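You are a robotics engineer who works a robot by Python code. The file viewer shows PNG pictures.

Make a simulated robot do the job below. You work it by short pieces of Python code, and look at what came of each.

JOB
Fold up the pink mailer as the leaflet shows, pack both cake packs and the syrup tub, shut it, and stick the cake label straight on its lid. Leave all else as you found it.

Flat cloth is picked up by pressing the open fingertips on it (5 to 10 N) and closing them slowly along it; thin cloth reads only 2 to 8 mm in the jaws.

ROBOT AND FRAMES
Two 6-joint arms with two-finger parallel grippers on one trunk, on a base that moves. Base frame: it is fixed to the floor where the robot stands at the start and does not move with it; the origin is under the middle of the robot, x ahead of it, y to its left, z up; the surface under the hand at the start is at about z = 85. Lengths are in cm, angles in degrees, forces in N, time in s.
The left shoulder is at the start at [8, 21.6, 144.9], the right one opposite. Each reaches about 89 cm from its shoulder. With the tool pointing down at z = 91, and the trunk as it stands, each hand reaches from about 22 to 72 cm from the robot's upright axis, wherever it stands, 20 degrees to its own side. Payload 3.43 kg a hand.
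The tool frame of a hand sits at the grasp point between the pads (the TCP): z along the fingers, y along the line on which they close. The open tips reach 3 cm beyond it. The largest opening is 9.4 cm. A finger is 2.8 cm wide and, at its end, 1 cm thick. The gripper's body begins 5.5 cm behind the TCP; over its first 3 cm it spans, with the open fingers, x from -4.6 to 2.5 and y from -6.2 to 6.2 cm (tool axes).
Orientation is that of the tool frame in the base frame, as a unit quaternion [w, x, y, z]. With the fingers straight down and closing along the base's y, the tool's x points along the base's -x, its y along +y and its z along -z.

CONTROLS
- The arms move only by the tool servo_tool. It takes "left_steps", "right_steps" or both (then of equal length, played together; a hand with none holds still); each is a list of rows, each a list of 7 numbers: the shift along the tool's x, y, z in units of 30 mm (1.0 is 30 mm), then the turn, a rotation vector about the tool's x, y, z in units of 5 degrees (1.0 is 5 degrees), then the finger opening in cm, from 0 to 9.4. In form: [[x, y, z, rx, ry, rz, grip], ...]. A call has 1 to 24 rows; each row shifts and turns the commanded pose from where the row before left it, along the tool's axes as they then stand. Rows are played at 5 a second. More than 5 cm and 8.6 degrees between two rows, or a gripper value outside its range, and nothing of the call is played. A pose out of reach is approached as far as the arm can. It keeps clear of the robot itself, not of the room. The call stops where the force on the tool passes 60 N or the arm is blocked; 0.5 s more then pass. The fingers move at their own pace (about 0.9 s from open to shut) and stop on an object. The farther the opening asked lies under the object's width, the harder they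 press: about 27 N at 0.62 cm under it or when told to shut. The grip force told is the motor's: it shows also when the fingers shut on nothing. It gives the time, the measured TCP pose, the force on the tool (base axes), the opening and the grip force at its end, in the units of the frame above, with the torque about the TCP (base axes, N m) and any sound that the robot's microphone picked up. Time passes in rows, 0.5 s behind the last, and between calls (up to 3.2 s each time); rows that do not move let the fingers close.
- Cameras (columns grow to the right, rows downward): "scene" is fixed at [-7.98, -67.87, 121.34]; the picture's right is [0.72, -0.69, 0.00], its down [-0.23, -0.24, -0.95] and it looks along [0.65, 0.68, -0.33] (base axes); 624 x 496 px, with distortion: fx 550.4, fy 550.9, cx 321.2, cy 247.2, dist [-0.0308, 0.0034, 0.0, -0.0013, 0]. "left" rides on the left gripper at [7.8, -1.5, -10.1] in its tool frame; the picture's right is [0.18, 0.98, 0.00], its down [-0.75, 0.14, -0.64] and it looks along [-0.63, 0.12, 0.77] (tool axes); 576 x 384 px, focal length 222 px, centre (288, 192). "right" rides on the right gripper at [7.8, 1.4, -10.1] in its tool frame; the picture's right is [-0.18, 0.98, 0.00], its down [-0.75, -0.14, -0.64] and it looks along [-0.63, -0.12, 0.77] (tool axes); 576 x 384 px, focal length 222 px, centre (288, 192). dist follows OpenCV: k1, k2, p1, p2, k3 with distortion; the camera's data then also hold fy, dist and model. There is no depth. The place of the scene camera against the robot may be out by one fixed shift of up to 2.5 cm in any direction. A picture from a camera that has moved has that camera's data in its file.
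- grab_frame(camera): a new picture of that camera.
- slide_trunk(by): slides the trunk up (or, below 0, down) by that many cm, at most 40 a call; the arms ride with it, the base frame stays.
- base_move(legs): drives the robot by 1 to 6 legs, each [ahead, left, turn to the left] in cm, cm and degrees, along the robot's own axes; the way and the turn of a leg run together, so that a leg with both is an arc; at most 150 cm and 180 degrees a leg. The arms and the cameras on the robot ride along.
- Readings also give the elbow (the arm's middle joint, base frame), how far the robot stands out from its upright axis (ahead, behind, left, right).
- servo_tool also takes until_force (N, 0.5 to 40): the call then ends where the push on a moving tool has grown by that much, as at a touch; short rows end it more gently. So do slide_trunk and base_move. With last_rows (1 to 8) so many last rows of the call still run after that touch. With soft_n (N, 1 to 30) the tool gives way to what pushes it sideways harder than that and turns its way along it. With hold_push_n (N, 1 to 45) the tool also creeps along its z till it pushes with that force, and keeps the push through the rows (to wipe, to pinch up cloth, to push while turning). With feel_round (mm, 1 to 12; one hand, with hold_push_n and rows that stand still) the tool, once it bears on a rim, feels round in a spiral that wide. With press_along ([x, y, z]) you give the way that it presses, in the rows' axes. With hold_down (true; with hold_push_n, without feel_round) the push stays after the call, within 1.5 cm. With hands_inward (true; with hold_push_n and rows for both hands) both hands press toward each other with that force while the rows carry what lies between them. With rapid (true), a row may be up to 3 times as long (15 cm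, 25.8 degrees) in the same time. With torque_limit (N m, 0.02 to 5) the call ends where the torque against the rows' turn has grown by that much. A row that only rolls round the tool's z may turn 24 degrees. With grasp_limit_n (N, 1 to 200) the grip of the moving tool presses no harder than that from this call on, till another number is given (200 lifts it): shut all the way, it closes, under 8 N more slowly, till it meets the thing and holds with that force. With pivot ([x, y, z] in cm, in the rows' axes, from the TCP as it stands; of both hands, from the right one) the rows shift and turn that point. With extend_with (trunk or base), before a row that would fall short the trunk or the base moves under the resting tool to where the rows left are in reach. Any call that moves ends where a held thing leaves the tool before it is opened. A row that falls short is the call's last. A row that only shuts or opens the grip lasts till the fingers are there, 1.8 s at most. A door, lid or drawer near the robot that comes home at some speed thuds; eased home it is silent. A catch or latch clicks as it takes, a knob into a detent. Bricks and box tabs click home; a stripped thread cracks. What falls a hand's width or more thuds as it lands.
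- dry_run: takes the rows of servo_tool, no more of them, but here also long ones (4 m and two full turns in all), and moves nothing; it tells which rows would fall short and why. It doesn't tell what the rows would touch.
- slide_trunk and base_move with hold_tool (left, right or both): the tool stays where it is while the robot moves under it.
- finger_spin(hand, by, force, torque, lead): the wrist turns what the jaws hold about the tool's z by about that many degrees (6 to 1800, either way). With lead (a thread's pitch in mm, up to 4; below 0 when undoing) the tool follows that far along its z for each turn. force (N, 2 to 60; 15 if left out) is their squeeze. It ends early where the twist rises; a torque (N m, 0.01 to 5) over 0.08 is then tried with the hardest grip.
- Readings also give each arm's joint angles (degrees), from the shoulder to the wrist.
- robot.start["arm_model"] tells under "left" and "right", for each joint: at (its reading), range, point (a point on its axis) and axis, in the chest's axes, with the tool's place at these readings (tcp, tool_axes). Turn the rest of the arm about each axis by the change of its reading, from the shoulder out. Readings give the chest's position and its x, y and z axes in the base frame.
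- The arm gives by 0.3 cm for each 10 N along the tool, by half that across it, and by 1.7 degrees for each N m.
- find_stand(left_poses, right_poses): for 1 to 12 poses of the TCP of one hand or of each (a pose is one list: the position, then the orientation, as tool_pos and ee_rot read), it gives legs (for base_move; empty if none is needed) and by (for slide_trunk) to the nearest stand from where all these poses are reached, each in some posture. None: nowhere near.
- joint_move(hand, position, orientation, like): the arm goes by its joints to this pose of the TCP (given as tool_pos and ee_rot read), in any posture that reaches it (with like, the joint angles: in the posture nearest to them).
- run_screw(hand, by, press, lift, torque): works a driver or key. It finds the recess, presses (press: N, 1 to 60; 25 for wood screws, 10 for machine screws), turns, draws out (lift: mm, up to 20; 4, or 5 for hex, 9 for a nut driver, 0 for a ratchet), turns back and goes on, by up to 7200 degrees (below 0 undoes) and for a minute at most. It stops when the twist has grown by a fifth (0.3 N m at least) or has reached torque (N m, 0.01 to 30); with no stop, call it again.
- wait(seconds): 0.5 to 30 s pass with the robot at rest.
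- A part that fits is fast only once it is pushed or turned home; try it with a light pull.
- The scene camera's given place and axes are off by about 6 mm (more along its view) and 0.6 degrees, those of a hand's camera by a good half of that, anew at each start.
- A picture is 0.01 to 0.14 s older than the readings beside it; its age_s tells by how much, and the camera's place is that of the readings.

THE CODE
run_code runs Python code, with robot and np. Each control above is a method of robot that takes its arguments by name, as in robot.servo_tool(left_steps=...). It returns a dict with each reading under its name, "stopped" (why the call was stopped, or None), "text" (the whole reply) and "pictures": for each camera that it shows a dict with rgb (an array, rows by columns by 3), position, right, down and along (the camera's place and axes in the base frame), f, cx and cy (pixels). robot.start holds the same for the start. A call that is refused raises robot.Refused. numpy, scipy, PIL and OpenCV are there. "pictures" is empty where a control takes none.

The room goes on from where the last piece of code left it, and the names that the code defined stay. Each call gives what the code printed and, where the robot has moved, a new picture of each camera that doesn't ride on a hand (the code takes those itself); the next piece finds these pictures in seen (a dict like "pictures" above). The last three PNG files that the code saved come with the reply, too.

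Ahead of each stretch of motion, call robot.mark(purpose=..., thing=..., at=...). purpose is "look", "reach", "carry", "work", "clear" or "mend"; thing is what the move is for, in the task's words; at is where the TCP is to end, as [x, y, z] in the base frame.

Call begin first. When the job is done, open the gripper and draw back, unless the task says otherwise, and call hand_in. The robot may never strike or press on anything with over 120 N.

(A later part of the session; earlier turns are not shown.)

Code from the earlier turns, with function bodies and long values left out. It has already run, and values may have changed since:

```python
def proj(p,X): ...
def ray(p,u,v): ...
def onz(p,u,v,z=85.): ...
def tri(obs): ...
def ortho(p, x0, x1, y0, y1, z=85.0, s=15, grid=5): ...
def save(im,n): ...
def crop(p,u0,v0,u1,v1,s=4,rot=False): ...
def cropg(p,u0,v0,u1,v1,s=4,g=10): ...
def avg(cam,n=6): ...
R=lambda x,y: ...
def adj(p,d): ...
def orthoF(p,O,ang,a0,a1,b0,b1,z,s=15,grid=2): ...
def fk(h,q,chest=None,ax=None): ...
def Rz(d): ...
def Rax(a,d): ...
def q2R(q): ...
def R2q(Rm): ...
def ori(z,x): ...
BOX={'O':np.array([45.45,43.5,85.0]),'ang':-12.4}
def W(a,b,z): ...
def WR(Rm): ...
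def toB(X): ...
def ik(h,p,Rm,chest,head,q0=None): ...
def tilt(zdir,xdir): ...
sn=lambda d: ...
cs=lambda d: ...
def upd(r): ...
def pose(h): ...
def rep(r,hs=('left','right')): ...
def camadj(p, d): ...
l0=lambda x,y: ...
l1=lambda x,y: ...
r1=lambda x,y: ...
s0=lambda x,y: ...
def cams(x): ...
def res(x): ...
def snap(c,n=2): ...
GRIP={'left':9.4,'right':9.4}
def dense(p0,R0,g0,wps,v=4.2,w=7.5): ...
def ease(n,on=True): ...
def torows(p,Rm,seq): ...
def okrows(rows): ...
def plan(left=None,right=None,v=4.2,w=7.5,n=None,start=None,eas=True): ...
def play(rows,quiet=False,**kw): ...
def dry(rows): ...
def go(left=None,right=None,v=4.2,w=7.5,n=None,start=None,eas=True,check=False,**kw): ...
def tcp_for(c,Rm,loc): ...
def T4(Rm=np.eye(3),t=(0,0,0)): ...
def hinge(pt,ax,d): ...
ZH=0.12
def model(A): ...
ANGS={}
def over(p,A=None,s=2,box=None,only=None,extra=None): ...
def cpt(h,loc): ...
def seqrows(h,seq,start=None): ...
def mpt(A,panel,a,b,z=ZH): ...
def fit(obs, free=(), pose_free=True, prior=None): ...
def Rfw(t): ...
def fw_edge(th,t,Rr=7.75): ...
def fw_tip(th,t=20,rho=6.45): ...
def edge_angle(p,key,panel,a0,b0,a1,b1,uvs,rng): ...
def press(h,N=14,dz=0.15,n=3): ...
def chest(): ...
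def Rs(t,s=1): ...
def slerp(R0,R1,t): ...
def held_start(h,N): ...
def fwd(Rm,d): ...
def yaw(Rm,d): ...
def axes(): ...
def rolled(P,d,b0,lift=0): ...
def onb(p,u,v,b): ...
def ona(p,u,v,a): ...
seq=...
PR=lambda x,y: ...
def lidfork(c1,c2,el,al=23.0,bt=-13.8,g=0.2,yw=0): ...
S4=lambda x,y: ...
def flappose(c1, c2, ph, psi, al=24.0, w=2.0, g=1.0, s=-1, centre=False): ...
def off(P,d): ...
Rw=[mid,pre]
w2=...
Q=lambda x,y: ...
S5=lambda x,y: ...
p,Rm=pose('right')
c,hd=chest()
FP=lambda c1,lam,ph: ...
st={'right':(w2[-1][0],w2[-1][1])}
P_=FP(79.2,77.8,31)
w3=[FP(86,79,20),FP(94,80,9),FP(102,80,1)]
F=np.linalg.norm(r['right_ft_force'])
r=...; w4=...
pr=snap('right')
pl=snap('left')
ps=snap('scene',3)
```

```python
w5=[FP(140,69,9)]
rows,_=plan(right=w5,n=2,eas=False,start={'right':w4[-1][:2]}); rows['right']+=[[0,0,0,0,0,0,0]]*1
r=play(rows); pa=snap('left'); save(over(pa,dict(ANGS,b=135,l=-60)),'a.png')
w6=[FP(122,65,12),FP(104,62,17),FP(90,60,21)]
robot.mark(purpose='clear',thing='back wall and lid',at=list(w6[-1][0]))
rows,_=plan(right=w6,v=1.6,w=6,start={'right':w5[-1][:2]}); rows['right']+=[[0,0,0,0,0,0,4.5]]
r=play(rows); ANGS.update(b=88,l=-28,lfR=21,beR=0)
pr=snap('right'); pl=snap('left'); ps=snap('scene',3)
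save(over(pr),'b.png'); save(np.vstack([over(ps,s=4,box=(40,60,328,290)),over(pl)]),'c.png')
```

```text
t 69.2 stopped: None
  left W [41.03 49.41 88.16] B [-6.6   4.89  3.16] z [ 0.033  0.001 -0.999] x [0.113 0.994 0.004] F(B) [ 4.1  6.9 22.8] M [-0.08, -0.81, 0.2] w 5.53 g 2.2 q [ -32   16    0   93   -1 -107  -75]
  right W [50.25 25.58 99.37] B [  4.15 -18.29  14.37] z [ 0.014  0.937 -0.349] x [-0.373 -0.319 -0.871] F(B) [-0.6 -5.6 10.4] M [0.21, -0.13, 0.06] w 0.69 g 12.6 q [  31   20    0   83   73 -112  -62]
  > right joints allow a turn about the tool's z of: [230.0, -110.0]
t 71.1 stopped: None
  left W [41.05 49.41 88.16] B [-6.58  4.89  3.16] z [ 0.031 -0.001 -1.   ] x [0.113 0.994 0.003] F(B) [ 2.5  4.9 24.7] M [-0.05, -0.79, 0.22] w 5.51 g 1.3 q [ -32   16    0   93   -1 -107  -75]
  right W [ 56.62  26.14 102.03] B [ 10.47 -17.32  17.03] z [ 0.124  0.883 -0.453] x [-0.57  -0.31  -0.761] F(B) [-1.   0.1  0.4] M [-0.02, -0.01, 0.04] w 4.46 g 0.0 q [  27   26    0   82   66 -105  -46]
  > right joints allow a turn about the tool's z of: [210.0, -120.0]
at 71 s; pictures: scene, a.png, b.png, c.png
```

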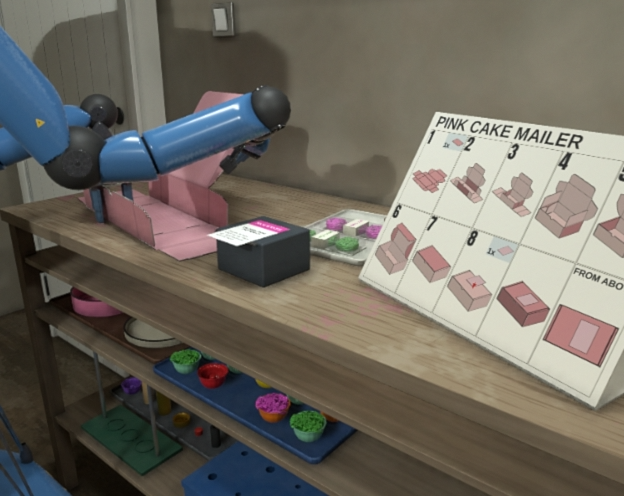

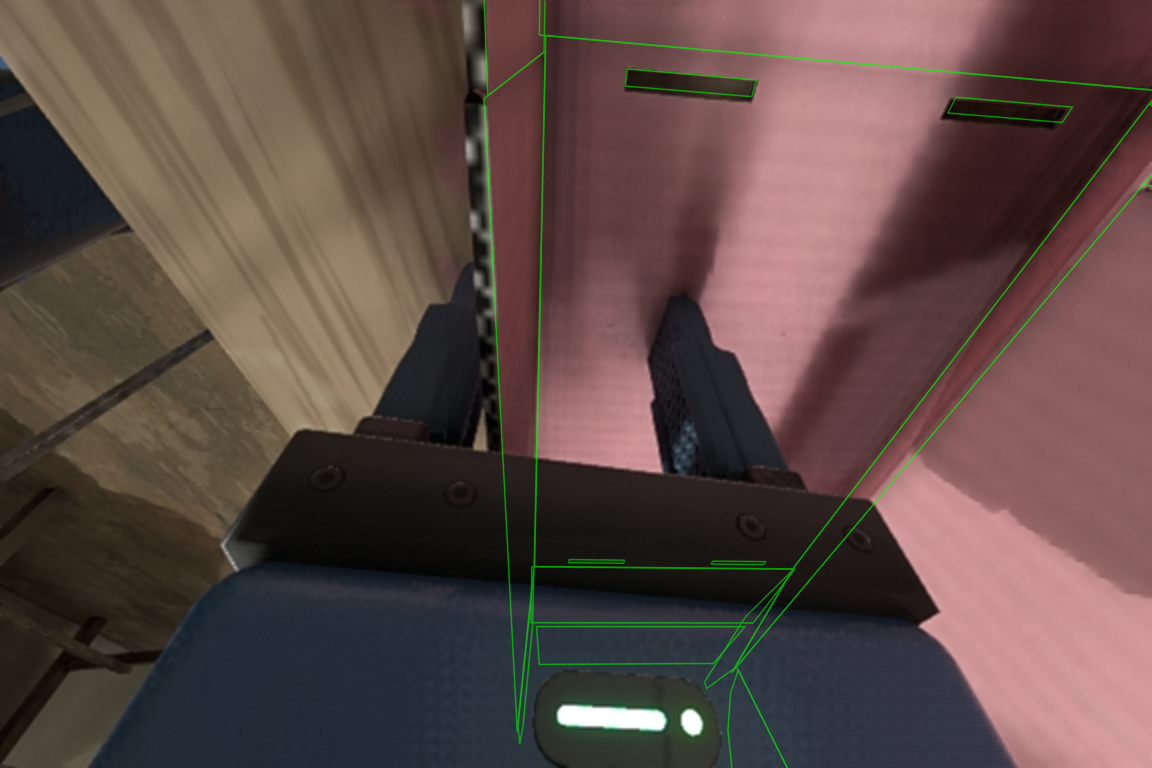

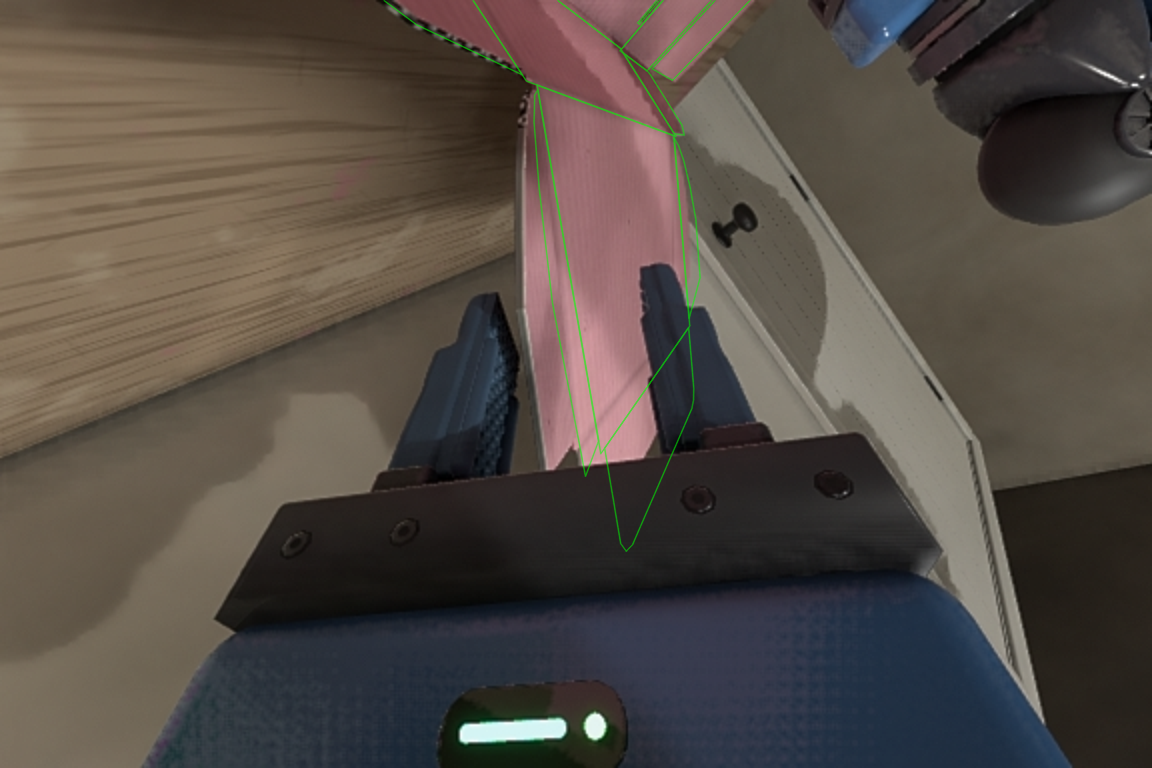

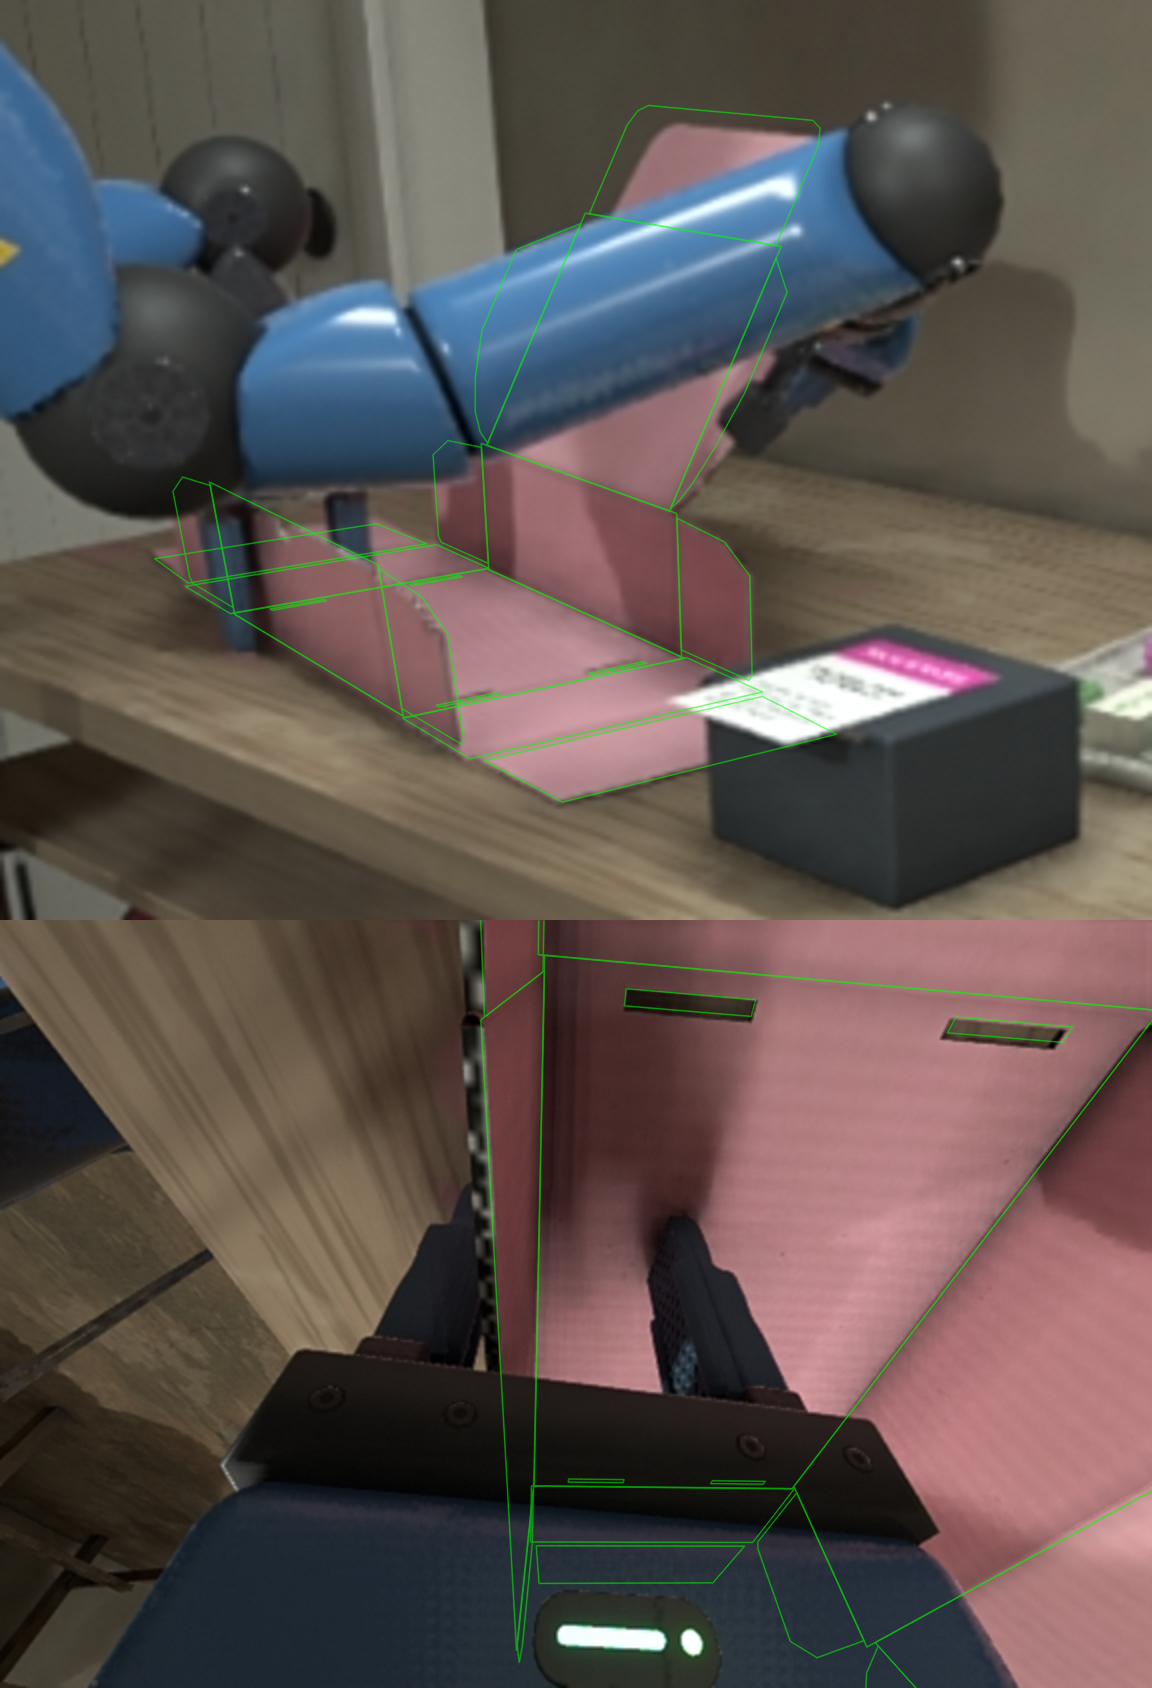

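```python
ANGS.update(b=88,l=-35,lfR=12,t=-1,f=86.5)
def boxpts(x,y,z,st=0.7):
    ax=[np.linspace(a,b,max(2,int(abs(b-a)/st)+1)) for a,b in (x,y,z)]
    G=np.stack(np.meshgrid(*ax,indexing='ij'),-1).reshape(-1,3)
    m=np.zeros(len(G),bool)
    for i in range(3): m|=(G[:,i]==ax[i][0])|(G[:,i]==ax[i][-1])
    return G[m]
def sph(c,r,n=80):
    i=np.arange(n)+.5; ph=np.arccos(1-2*i/n); th=np.pi*(1+5**.5)*i
    return np.array(c)+r*np.stack([np.cos(th)*np.sin(ph),np.sin(th)*np.sin(ph),np.cos(ph)],1)
def handpts(h,g):
    s=1 if h=='right' else -1
    fing=np.vstack([boxpts((-1.38,1.38),(k*g/2,k*(g/2+1)),(0,3),.5) for k in(1,-1)]+[boxpts((-1.5,1.5),(k*g/2,k*(g/2+1.6)),(-5.5,0)) for k in(1,-1)])
    body=np.vstack([boxpts((-2.6,2.6),(-5.9,5.9),(-11,-5.5)),boxpts((-4.6,-2.6),(-2,2),(-10.5,-5.5))]+[sph((0,0,z),3.7) for z in(-14,-17,-20.5)])
    cam=np.vstack([sph((8.4,s*1.45,-11.2),2.3),sph((6,s*1,-13),1,20),sph((4,s*.5,-14),1,20)])
    return {'fing':fing,'body':body,'cam':cam}
from matplotlib.path import Path as MPath
def dist_panel(X,T,pl):
    Ti=np.linalg.inv(T); L=X@Ti[:3,:3].T+Ti[:3,3]; Pp=(pl@Ti[:3,:3].T+Ti[:3,3])[:,:2]
    ins=MPath(Pp).contains_points(L[:,:2]); d2=np.full(len(X),1e9)
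    for i in range(len(Pp)):
        a,b=Pp[i],Pp[(i+1)%len(Pp)]; t=np.clip((L[:,:2]-a)@(b-a)/((b-a)@(b-a)),0,1); d2=np.minimum(d2,np.linalg.norm(L[:,:2]-a-t[:,None]*(b-a),axis=1))
    d2[ins]=0; return np.hypot(d2,L[:,2]-ZH)
OBST={'disp':([41,-3.2,85],[52.5,9,92.2]),'label':([38,-1.2,91.8],[50.3,8.2,92.3])}
def clear(h,seq,A=None,skip=(),other=True,lim=1.2):
    out={}; Rb=Rz(BOX['ang'])
    oh='left' if h=='right' else 'right'; op,oR=pose(oh); OP=np.vstack(list(handpts(oh,GRIP[oh]).values()))@oR.T+op
    from scipy.spatial import cKDTree; tree=cKDTree(OP)
    for i,(p,Rm,g) in enumerate(seq):
        M=model(A(i) if callable(A) else (A or ANGS))
        for part,X in handpts(h,g).items():
            Xw=X@Rm.T+p; Xb=(Xw-BOX['O'])@Rb; D={n:dist_panel(Xb,T,pl).min() for n,(T,pl) in M.items() if not n.startswith('slot') and (part,n) not in skip}
            D['table']=Xw[:,2].min()-85
            for n,(lo,hi) in OBST.items(): D[n]=np.linalg.norm(np.maximum(np.maximum(lo-Xw,Xw-hi),0),axis=1).min()
            if other: D['hand']=tree.query(Xw)[0].min()-1.5
            for n,d in D.items():
                if d<lim and d<out.get((part,n),(9,0))[0]: out[(part,n)]=(round(float(d),2),i)
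    print('CLEAR',h,out)
def earpose(side,fb,eps,wall=88,zc=2.4,t=45,r1=6.3,gap=0.12):
    # side=-1 right, +1 left; fb=+1 back ear, -1 front ear
    Rm=Rs(t,-side); a0=fb*(7.9+zc*cs(wall))
    first=eps<=90; r=r1 if first else r1-2.75
    d=np.array([-fb*sn(eps),side*cs(eps)]); n=np.array([fb*cs(eps),side*sn(eps)])
    K=np.array([a0,side*12.06])+r*d+gap*n
    xk=1.37*fb*(1 if first else -1)
    return (tcp_for(W(K[0],K[1],zc),Rm,[xk,-side*0.95,2.85]),Rm,0.0)
p,Rm=pose('right'); e0=earpose(-1,1,-8)
Rw=[(p-Rm[:,2]*4.5,Rm,4.0),(W(10.8,-24.5,12.5),slerp(Rm,e0[1],.65),1.0),(e0[0]+W(0,-1.2,1.2)-BOX['O'],e0[1],0),e0]
rows,seq=plan(right=Rw); clear('right',seq['right']); dry(rows)
es=[0,15,30,45,60,75,90,100,112,124]
clear('right',[earpose(-1,1,e) for e in es],A=lambda i:dict(ANGS,beR=es[i]))
```

```text
Traceback (most recent call last):
  File "code44", line 18, in <module>
    from matplotlib.path import Path as MPath
ModuleNotFoundError: No module named 'matplotlib'
at 71 s; pictures: none, as the robot has not moved
```

```python
def dist_panel(X,T,pl):
    Ti=np.linalg.inv(T); L=X@Ti[:3,:3].T+Ti[:3,3]; Pp=(pl@Ti[:3,:3].T+Ti[:3,3])[:,:2]
    d2=np.full(len(X),1e9); ins=np.zeros(len(X),bool)
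    for i in range(len(Pp)):
        a,b=Pp[i],Pp[(i+1)%len(Pp)]; t=np.clip((L[:,:2]-a)@(b-a)/((b-a)@(b-a)),0,1); d2=np.minimum(d2,np.linalg.norm(L[:,:2]-a-t[:,None]*(b-a),axis=1))
        if abs(b[1]-a[1])>1e-9: ins^=((a[1]>L[:,1])!=(b[1]>L[:,1]))&(L[:,0]<a[0]+(L[:,1]-a[1])*(b[0]-a[0])/(b[1]-a[1]))
    d2[ins]=0; return np.hypot(d2,L[:,2]-ZH)
OBST={'disp':([41,-3.2,85],[52.5,9,92.2]),'label':([38,-1.2,91.8],[50.3,8.2,92.3])}
from scipy.spatial import cKDTree
def clear(h,seq,A=None,skip=(),other=True,lim=1.2):
    out={}; Rb=Rz(BOX['ang'])
    oh='left' if h=='right' else 'right'
    def otree(op,oR,g): return cKDTree(np.vstack(list(handpts(oh,g).values()))@oR.T+op)
    if other is True: tree=otree(*pose(oh),GRIP[oh])
    for i,(p,Rm,g) in enumerate(seq):
        if isinstance(other,list): tree=otree(*other[i])
        M=model(A(i) if callable(A) else (A or ANGS))
        for part,X in handpts(h,g).items():
            Xw=X@Rm.T+p; Xb=(Xw-BOX['O'])@Rb; D={n:dist_panel(Xb,T,pl).min() for n,(T,pl) in M.items() if not n.startswith('slot') and (part,n) not in skip}
            D['table']=Xw[:,2].min()-85
            for n,(lo,hi) in OBST.items(): D[n]=np.linalg.norm(np.maximum(np.maximum(lo-Xw,Xw-hi),0),axis=1).min()
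            if other: D['hand']=tree.query(Xw)[0].min()-1.5
            for n,d in D.items():
                if d<lim and d<out.get((part,n),(9,0))[0]: out[(part,n)]=(round(float(d),2),i)
    print('CLEAR',h,out)
def earpose(side,fb,eps,wall=88,zc=2.4,t=45,r1=6.3,gap=0.12):
    # side=-1 right, +1 left; fb=+1 back ear, -1 front ear
    Rm=Rs(t,-side); a0=fb*(7.9+zc*cs(wall))
    first=eps<=90; r=r1 if first else r1-2.75
    d=np.array([-fb*sn(eps),side*cs(eps)]); n=np.array([fb*cs(eps),side*sn(eps)])
    K=np.array([a0,side*12.06])+r*d+gap*n
    xk=1.37*fb*(1 if first else -1)
    return (tcp_for(W(K[0],K[1],zc),Rm,[xk,-side*0.95,2.85]),Rm,0.0)
p,Rm=pose('right'); e0=earpose(-1,1,-8)
Rw=[(p-Rm[:,2]*4.5,Rm,4.0),(W(10.8,-24.5,12.5),slerp(Rm,e0[1],.65),1.0),(e0[0]+W(0,-1.2,1.2)-BOX['O'],e0[1],0),e0]
rows,seq=plan(right=Rw); clear('right',seq['right']); dry(rows)
es=[0,15,30,45,60,75,90,100,112,124]
clear('right',[earpose(-1,1,e) for e in es],A=lambda i:dict(ANGS,beR=es[i]))
```

```text
CLEAR right {('fing', 'lfR'): (0.13, 0), ('fing', 'beR'): (0.87, 10), ('fing', 'table'): (0.92, 10)}
DRY 11 every row is in reach
CLEAR right {('fing', 'beR'): (0.0, 4), ('fing', 'oR'): (0.8, 7), ('fing', 'table'): (0.92, 9), ('fing', 'base'): (0.8, 9)}
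at 71 s; pictures: scene
```

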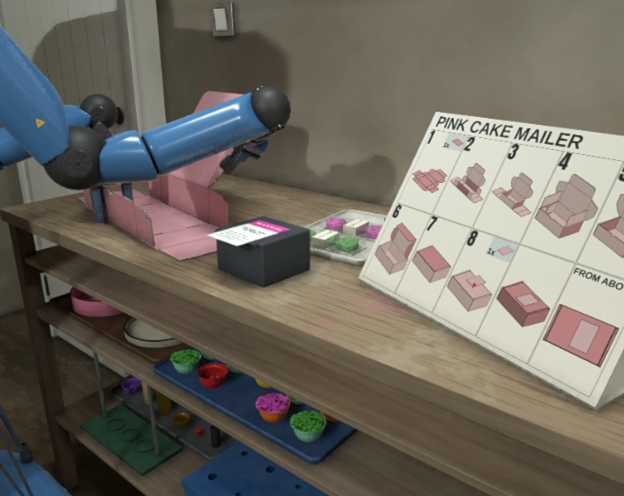

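```python
Rw[0]=(Rw[0][0],Rw[0][1],4.5)
robot.mark(purpose='reach',thing='right back ear of the mailer',at=list(e0[0]))
r=go(right=Rw)
pr=snap('right'); pl=snap('left'); ps=snap('scene',3)
save(over(pr),'b.png'); save(np.vstack([over(ps,s=4,box=(40,60,328,290)),over(pl)]),'c.png')
```

```text
t 74.4 stopped: None
  left W [41.05 49.41 88.16] B [-6.58  4.89  3.16] z [ 0.031 -0.001 -1.   ] x [0.113 0.994 0.003] F(B) [ 3.1  4.8 25.4] M [-0.09, -0.83, 0.19] w 5.51 g 1.5 q [ -32   16    0   93   -1 -107  -75]
  right W [56.12 22.35 88.74] B [ 10.21 -21.13   3.74] z [-0.     0.705 -0.709] x [-1.     0.005  0.005] F(B) [-0.2  1.   0.6] M [-0.03, 0.0, 0.0] w 0.03 g 20.9 q [  26   30    0   62   44 -102  -10]
  > right joints allow a turn about the tool's z of: [180.0, -160.0]
at 74 s; pictures: scene, b.png, c.png
```

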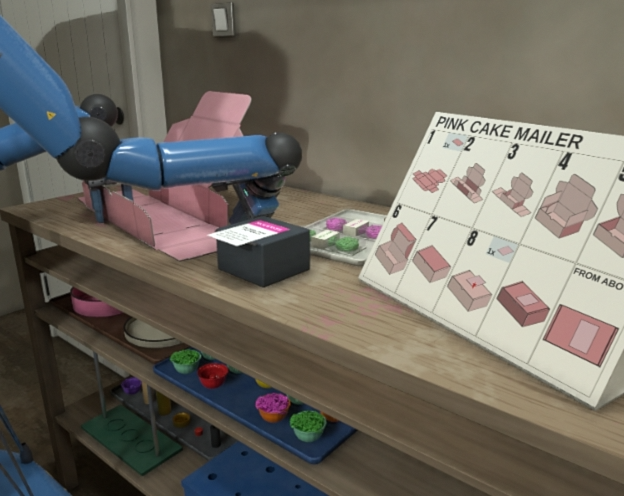

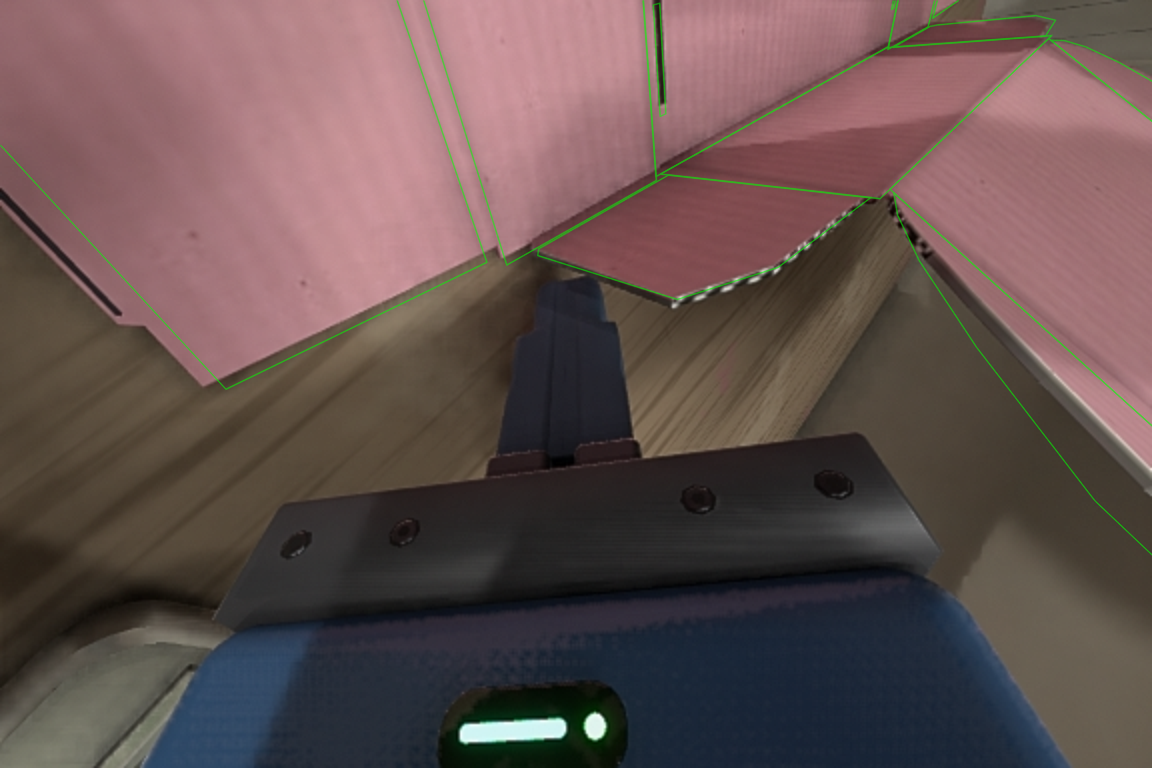

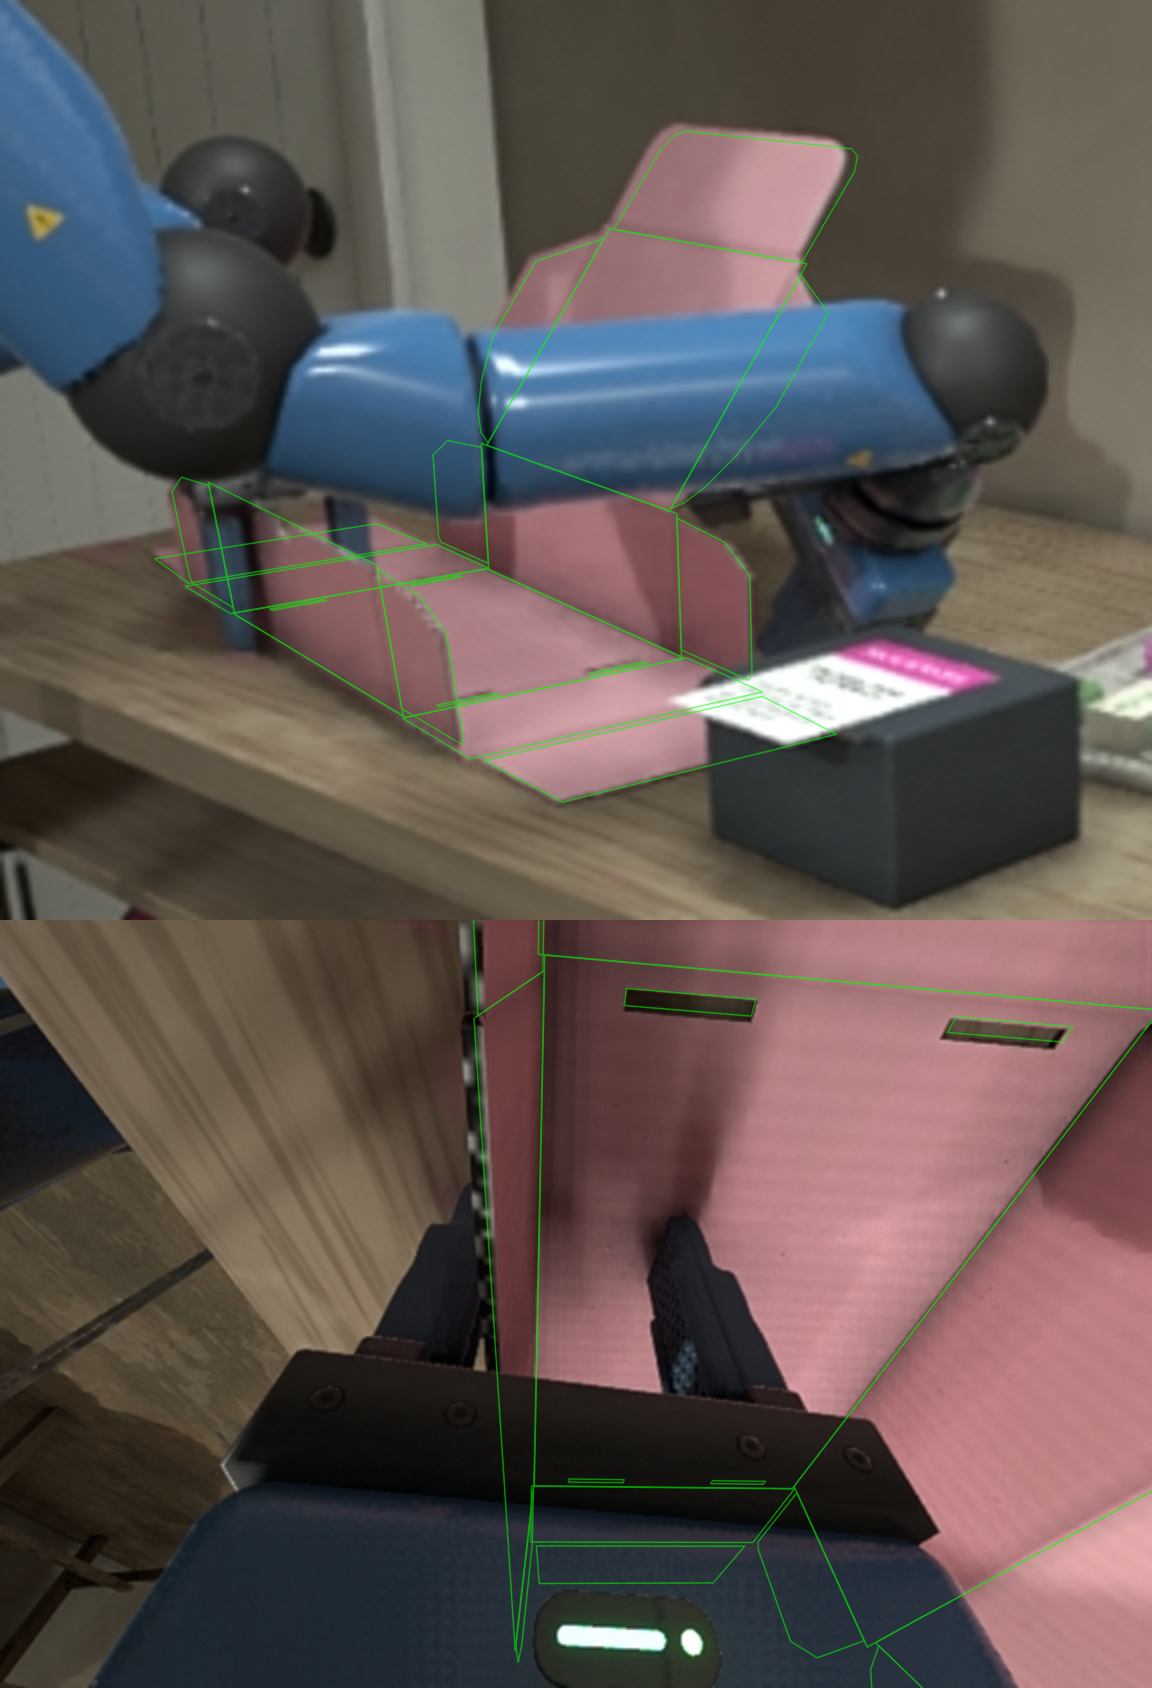

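```python
ANGS['lfR']=26
fit([(pl,'base',-5.9,11.68,625/2,79/2),(pl,'base',-2.65,11.68,755/2,91/2),(pl,'base',2.65,11.68,945/2,109/2),(pl,'base',5.9,11.68,1059/2,120/2),
(pr,'iR',7.32,-28.4,204/2,386/2),(pr,'oR',8.05,-20.25,502/2,261/2),(pr,'base',5.9,-11.68,662/2,103/2),(pr,'beR',13.95,-19.45,675/2,303/2),(pr,'l',15.95,-11.28,890/2,196/2),(pr,'l',15.95,11.28,1046/2,40/2),(pr,'lfR',22.9,-18.05,1048/2,378/2)],['b','lfR'])
es=[0,15,30,45,60,75,90,102,114,126]
w=[earpose(-1,1,e) for e in es]
robot.mark(purpose='work',thing='fold in the right back ear',at=list(w[-1][0]))
r=go(right=w,v=1.5)
ANGS['beR']=126
pr=snap('right'); pl=snap('left')
save(over(pr),'b.png')
```

```text
O [47.17 44.01 85.  ] ang -4.03 {'b': np.float64(86.4), 'lfR': np.float64(6.2)} res [-1.3  0.1 -2.6 -0.1  1.  -0.1  1.4 -0.4  0.8 -0.3 -1.3 -0.3 -1.   3.5
 -1.  -1.8 -0.3 -1.   0.6  1.8  0.2 75.1]
t 76.7 stopped: None
  left W [41.04 49.41 88.16] B [-6.49  4.95  3.16] z [ 0.031 -0.001 -1.   ] x [0.108 0.994 0.003] F(B) [ 2.6  5.3 24.7] M [-0.08, -0.8, 0.18] w 5.51 g 1.1 q [ -32   16    0   93   -1 -107  -75]
  right W [49.91 30.98 88.69] B [  3.65 -12.81   3.69] z [-0.     0.708 -0.706] x [-1.    -0.002 -0.002] F(B) [-1.1 -0.9 -0.4] M [-0.01, 0.01, 0.05] w 0.03 g 21.4 q [  19   14    0   85   46 -102    1]
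  > right joints allow a turn about the tool's z of: [170.0, -170.0]
at 77 s; pictures: scene, b.png
```

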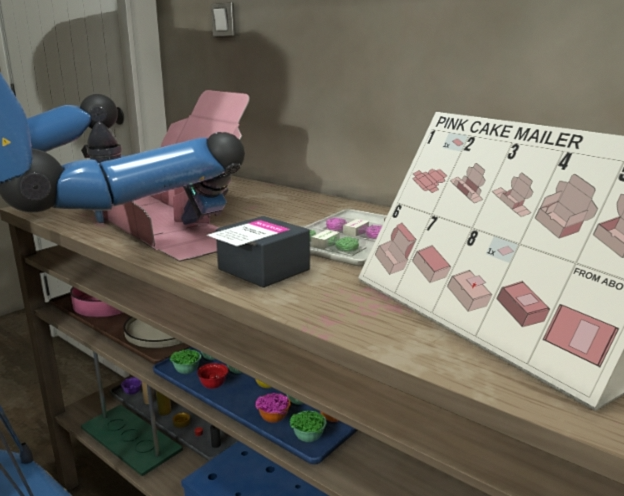

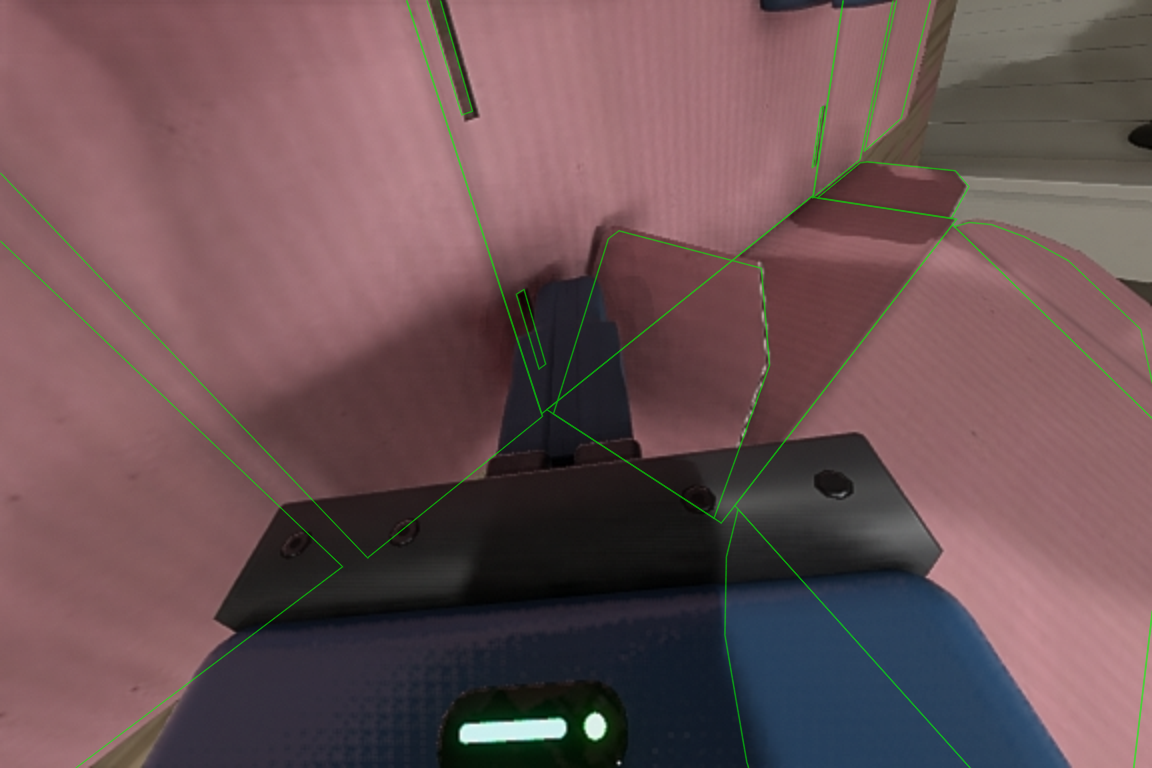

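```python
ANGS.update(lfR=26,b=88)
w=[earpose(-1,1,134)]
r=go(right=w,n=2,eas=False,quiet=True)
P_=earpose(-1,1,90); back=(P_[0]+W(-0.5,-2.6,0.3)-BOX['O'],P_[1],0)
w=[earpose(-1,1,112),P_,back]
robot.mark(purpose='clear',thing='right back ear',at=list(back[0]))
r=go(right=w,v=2.0)
ANGS['beR']=88
pr=snap('right'); save(over(pr),'b.png')
```

```text
t 78.6 stopped: None
  left W [41.04 49.41 88.16] B [-6.49  4.95  3.16] z [ 0.031 -0.001 -1.   ] x [0.108 0.994 0.003] F(B) [ 2.7  5.4 25.4] M [-0.03, -0.83, 0.2] w 5.48 g 1.7 q [ -32   16    0   93   -1 -107  -75]
  right W [48.8  26.27 89.12] B [  2.87 -17.58   4.12] z [ 0.001  0.704 -0.711] x [-1.    -0.    -0.002] F(B) [-0.4 -0.   0.5] M [0.02, 0.06, 0.01] w 0.03 g 20.8 q [  25   15    0   85   46 -107   -3]
  > right joints allow a turn about the tool's z of: [170.0, -170.0]
at 79 s; pictures: scene, b.png
```

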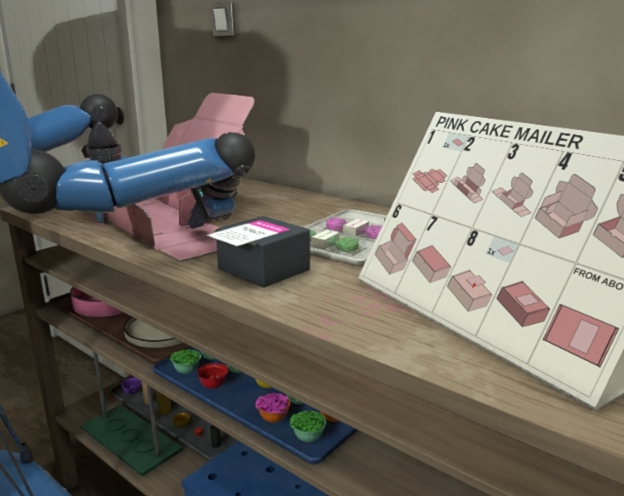

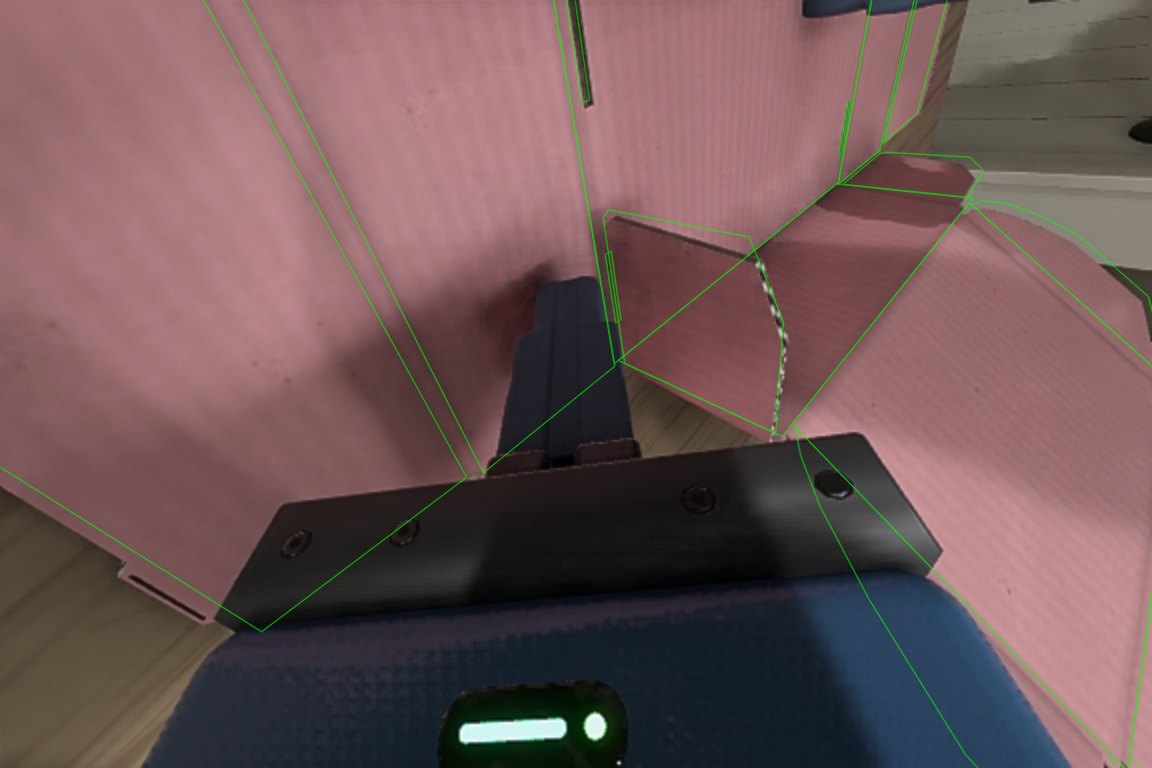

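```python
fit([(pr,'beR',8.5,-19.4,611/2,216/2),(pr,'beR',13.95,-19.45,759/2,260/2),(pr,'beR',15.25,-17,786/2,341/2),(pr,'l',15.95,11.28,966/2,207/2),(pr,'beL',13.95,19.45,963/2,163/2)],['b','beR'],pose_free=False)
e0=earpose(-1,-1,-8,wall=86.5)
p,Rm=pose('right')
Rw=[(W(-2,-22.5,4.6),Rm,0),(W(-8,-24.3,4.6),Rm,0),(W(-10.4,-23.6,4.2),Rm,0),e0]
rows,seq=plan(right=Rw,v=3.5); clear('right',seq['right']); dry(rows)
es=[0,15,30,45,60,75,90,102,114,124,134]
clear('right',[earpose(-1,-1,e,86.5) for e in es],A=lambda i:dict(ANGS,feR=es[i]))
```

```text
O [47.17 44.01 85.  ] ang -4.03 {'b': np.float64(84.2), 'beR': np.float64(85.9)} res [-0.1  0.5 -0.5 -0.7  0.8  0.3  0.   2.5  2.  -0.1]
CLEAR right {('body', 'disp'): (0.51, 3), ('body', 'label'): (0.87, 3), ('fing', 'feR'): (0.82, 6), ('fing', 'table'): (0.92, 6)}
DRY 7 right hand would fall short: row 4, 5 (row 4: joint 5 at its end (1 is at the shoulder); short by 3.2 cm and 0.0 degrees; the last pose is in reach with the trunk moved by 5.0 cm; with extend_with the robot looks for a place from which the rows are in reach)
CLEAR right {('fing', 'feR'): (0.0, 4), ('fing', 'oR'): (0.8, 7), ('fing', 'table'): (0.92, 10), ('fing', 'base'): (0.8, 10)}
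at 79 s; pictures: scene
```

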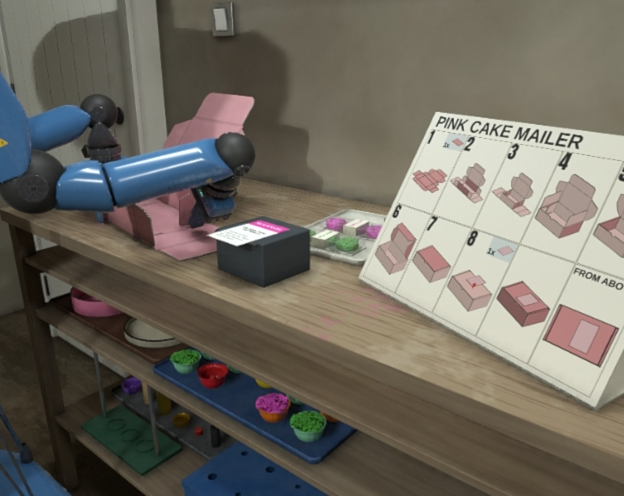

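```python
def earpose(side,fb,eps,wall=88,zc=2.4,t=45,r1=6.3,gap=0.12,fw=0):
    Rm=fwd(Rs(t,-side),fw); a0=fb*(7.9+zc*cs(wall))
    first=eps<=90; r=r1 if first else r1-2.75
    d=np.array([-fb*sn(eps),side*cs(eps)]); n=np.array([fb*cs(eps),side*sn(eps)])
    K=np.array([a0,side*12.06])+r*d+gap*n
    xk=1.37*fb*(1 if first else -1)
    return (tcp_for(W(K[0],K[1],zc),Rm,[xk,-side*0.95,2.85]),Rm,0.0)
EP=lambda e: earpose(-1,-1,e,86.5,zc=1.9,t=28,r1=6.7)
e0=EP(-9); R2=e0[1]
Rw=[(W(-2,-20.5,4.3),slerp(Rm,R2,.7),0),(W(-7,-22.9,4.3),R2,0),(W(-10,-22.7,4.2),R2,0),e0]
rows,seq=plan(right=Rw,v=3.2); clear('right',seq['right']); dry(rows)
es=[0,15,30,45,60,75,90,102,114,125,136]
w=[EP(e) for e in es]
clear('right',w,A=lambda i:dict(ANGS,feR=es[i]))
r=go(right=Rw+w,v=3,check=True)
```

```text
CLEAR right {('fing', 'oR'): (1.15, 1), ('fing', 'iR'): (1.03, 4), ('fing', 'feR'): (0.87, 6), ('fing', 'table'): (0.85, 6)}
DRY 7 right hand would fall short: row 4, 5 (row 4: joint 5 at its end (1 is at the shoulder); short by 0.7 cm and 1.0 degrees; the last pose is in reach with the trunk moved by 5.0 cm; with extend_with the robot looks for a place from which the rows are in reach)
CLEAR right {('fing', 'feR'): (0.0, 7), ('fing', 'oR'): (0.73, 1), ('fing', 'iR'): (0.97, 1), ('fing', 'table'): (0.85, 0), ('fing', 'base'): (0.73, 8)}
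DRY 12 right hand would fall short: row 4, 5 (row 4: joint 5 at its end (1 is at the shoulder); short by 0.8 cm and 1.0 degrees; another posture of the arm reaches the last pose; with extend_with the robot looks for a place from which the rows are in reach)
at 79 s; pictures: scene
```

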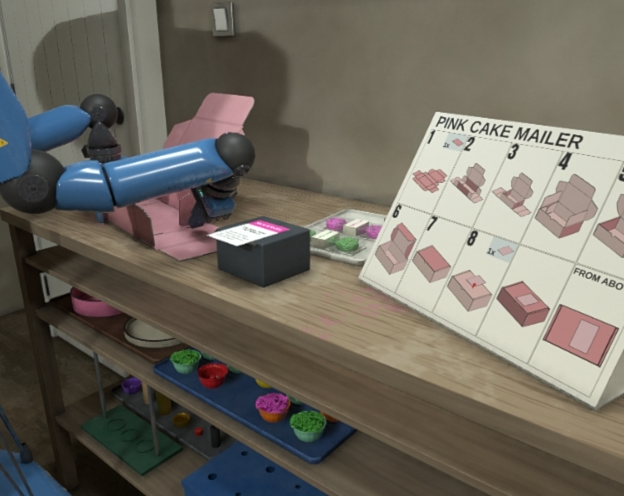

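```python
EP=lambda e: earpose(-1,-1,e,86.5,zc=1.9,t=28,r1=6.7,fw=float(np.interp(e,[0,75],[8,0])))
e0=EP(-9); R2=e0[1]
Rw=[(W(-2,-20.5,4.4),slerp(Rm,R2,.75),0),(W(-7.3,-22.9,4.4),R2,0),(W(-10.4,-22.7,4.3),R2,0),e0]
w=[EP(e) for e in es]
r=go(right=Rw+w,v=2.5,check=True)
if 'short' not in r['text']:
    robot.mark(purpose='reach',thing='right front ear',at=list(e0[0]))
    r=go(right=Rw,v=3.2,quiet=True)
    robot.mark(purpose='work',thing='fold in the right front ear',at=list(w[-1][0]))
    r=go(right=w,v=1.6); pa=snap('right')
    P_=EP(90); back=(P_[0]+W(0.5,-2.4,0.6)-BOX['O'],P_[1],0)
    robot.mark(purpose='clear',thing='right front ear',at=list(back[0]))
    r=go(right=[EP(112),P_,back],v=2.0)
    save(over(pa,dict(ANGS,feR=135)),'a.png'); ANGS['feR']=88
    pr=snap('right'); save(over(pr),'b.png')
```

```text
DRY 14 every row is in reach
t 83.1 stopped: None
  left W [41.04 49.4  88.16] B [-6.49  4.94  3.16] z [ 0.031 -0.001 -1.   ] x [0.108 0.994 0.003] F(B) [ 3.1  5.1 26.2] M [-0.07, -0.79, 0.21] w 5.48 g 1.5 q [ -32   16    0   93   -1 -107  -75]
  right W [42.57 32.87 88.98] B [ -3.81 -11.44   3.98] z [ 0.004  0.47  -0.883] x [-1.    -0.003 -0.006] F(B) [ 2.  -1.2  2.1] M [0.01, 0.02, -0.02] w 0.03 g 21.8 q [  11    3    0  106   29 -107    9]
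  > right joints allow a turn about the tool's z of: [160.0, -180.0]
t 84.4 stopped: None
  left W [41.04 49.4  88.16] B [-6.49  4.94  3.16] z [ 0.031 -0.001 -1.   ] x [0.108 0.994 0.003] F(B) [ 2.5  3.4 25.5] M [-0.04, -0.85, 0.21] w 5.49 g 1.6 q [ -32   16    0   93   -1 -107  -75]
  right W [43.86 27.48 89.38] B [ -2.14 -16.72   4.38] z [-0.003  0.47  -0.883] x [-1.     0.004  0.006] F(B) [ 0.2 -0.8 -0.4] M [-0.01, 0.03, 0.02] w 0.03 g 20.8 q [  18    6    0  103   30 -111    4]
  > right joints allow a turn about the tool's z of: [160.0, -170.0]
at 84 s; pictures: scene, a.png, b.png
```

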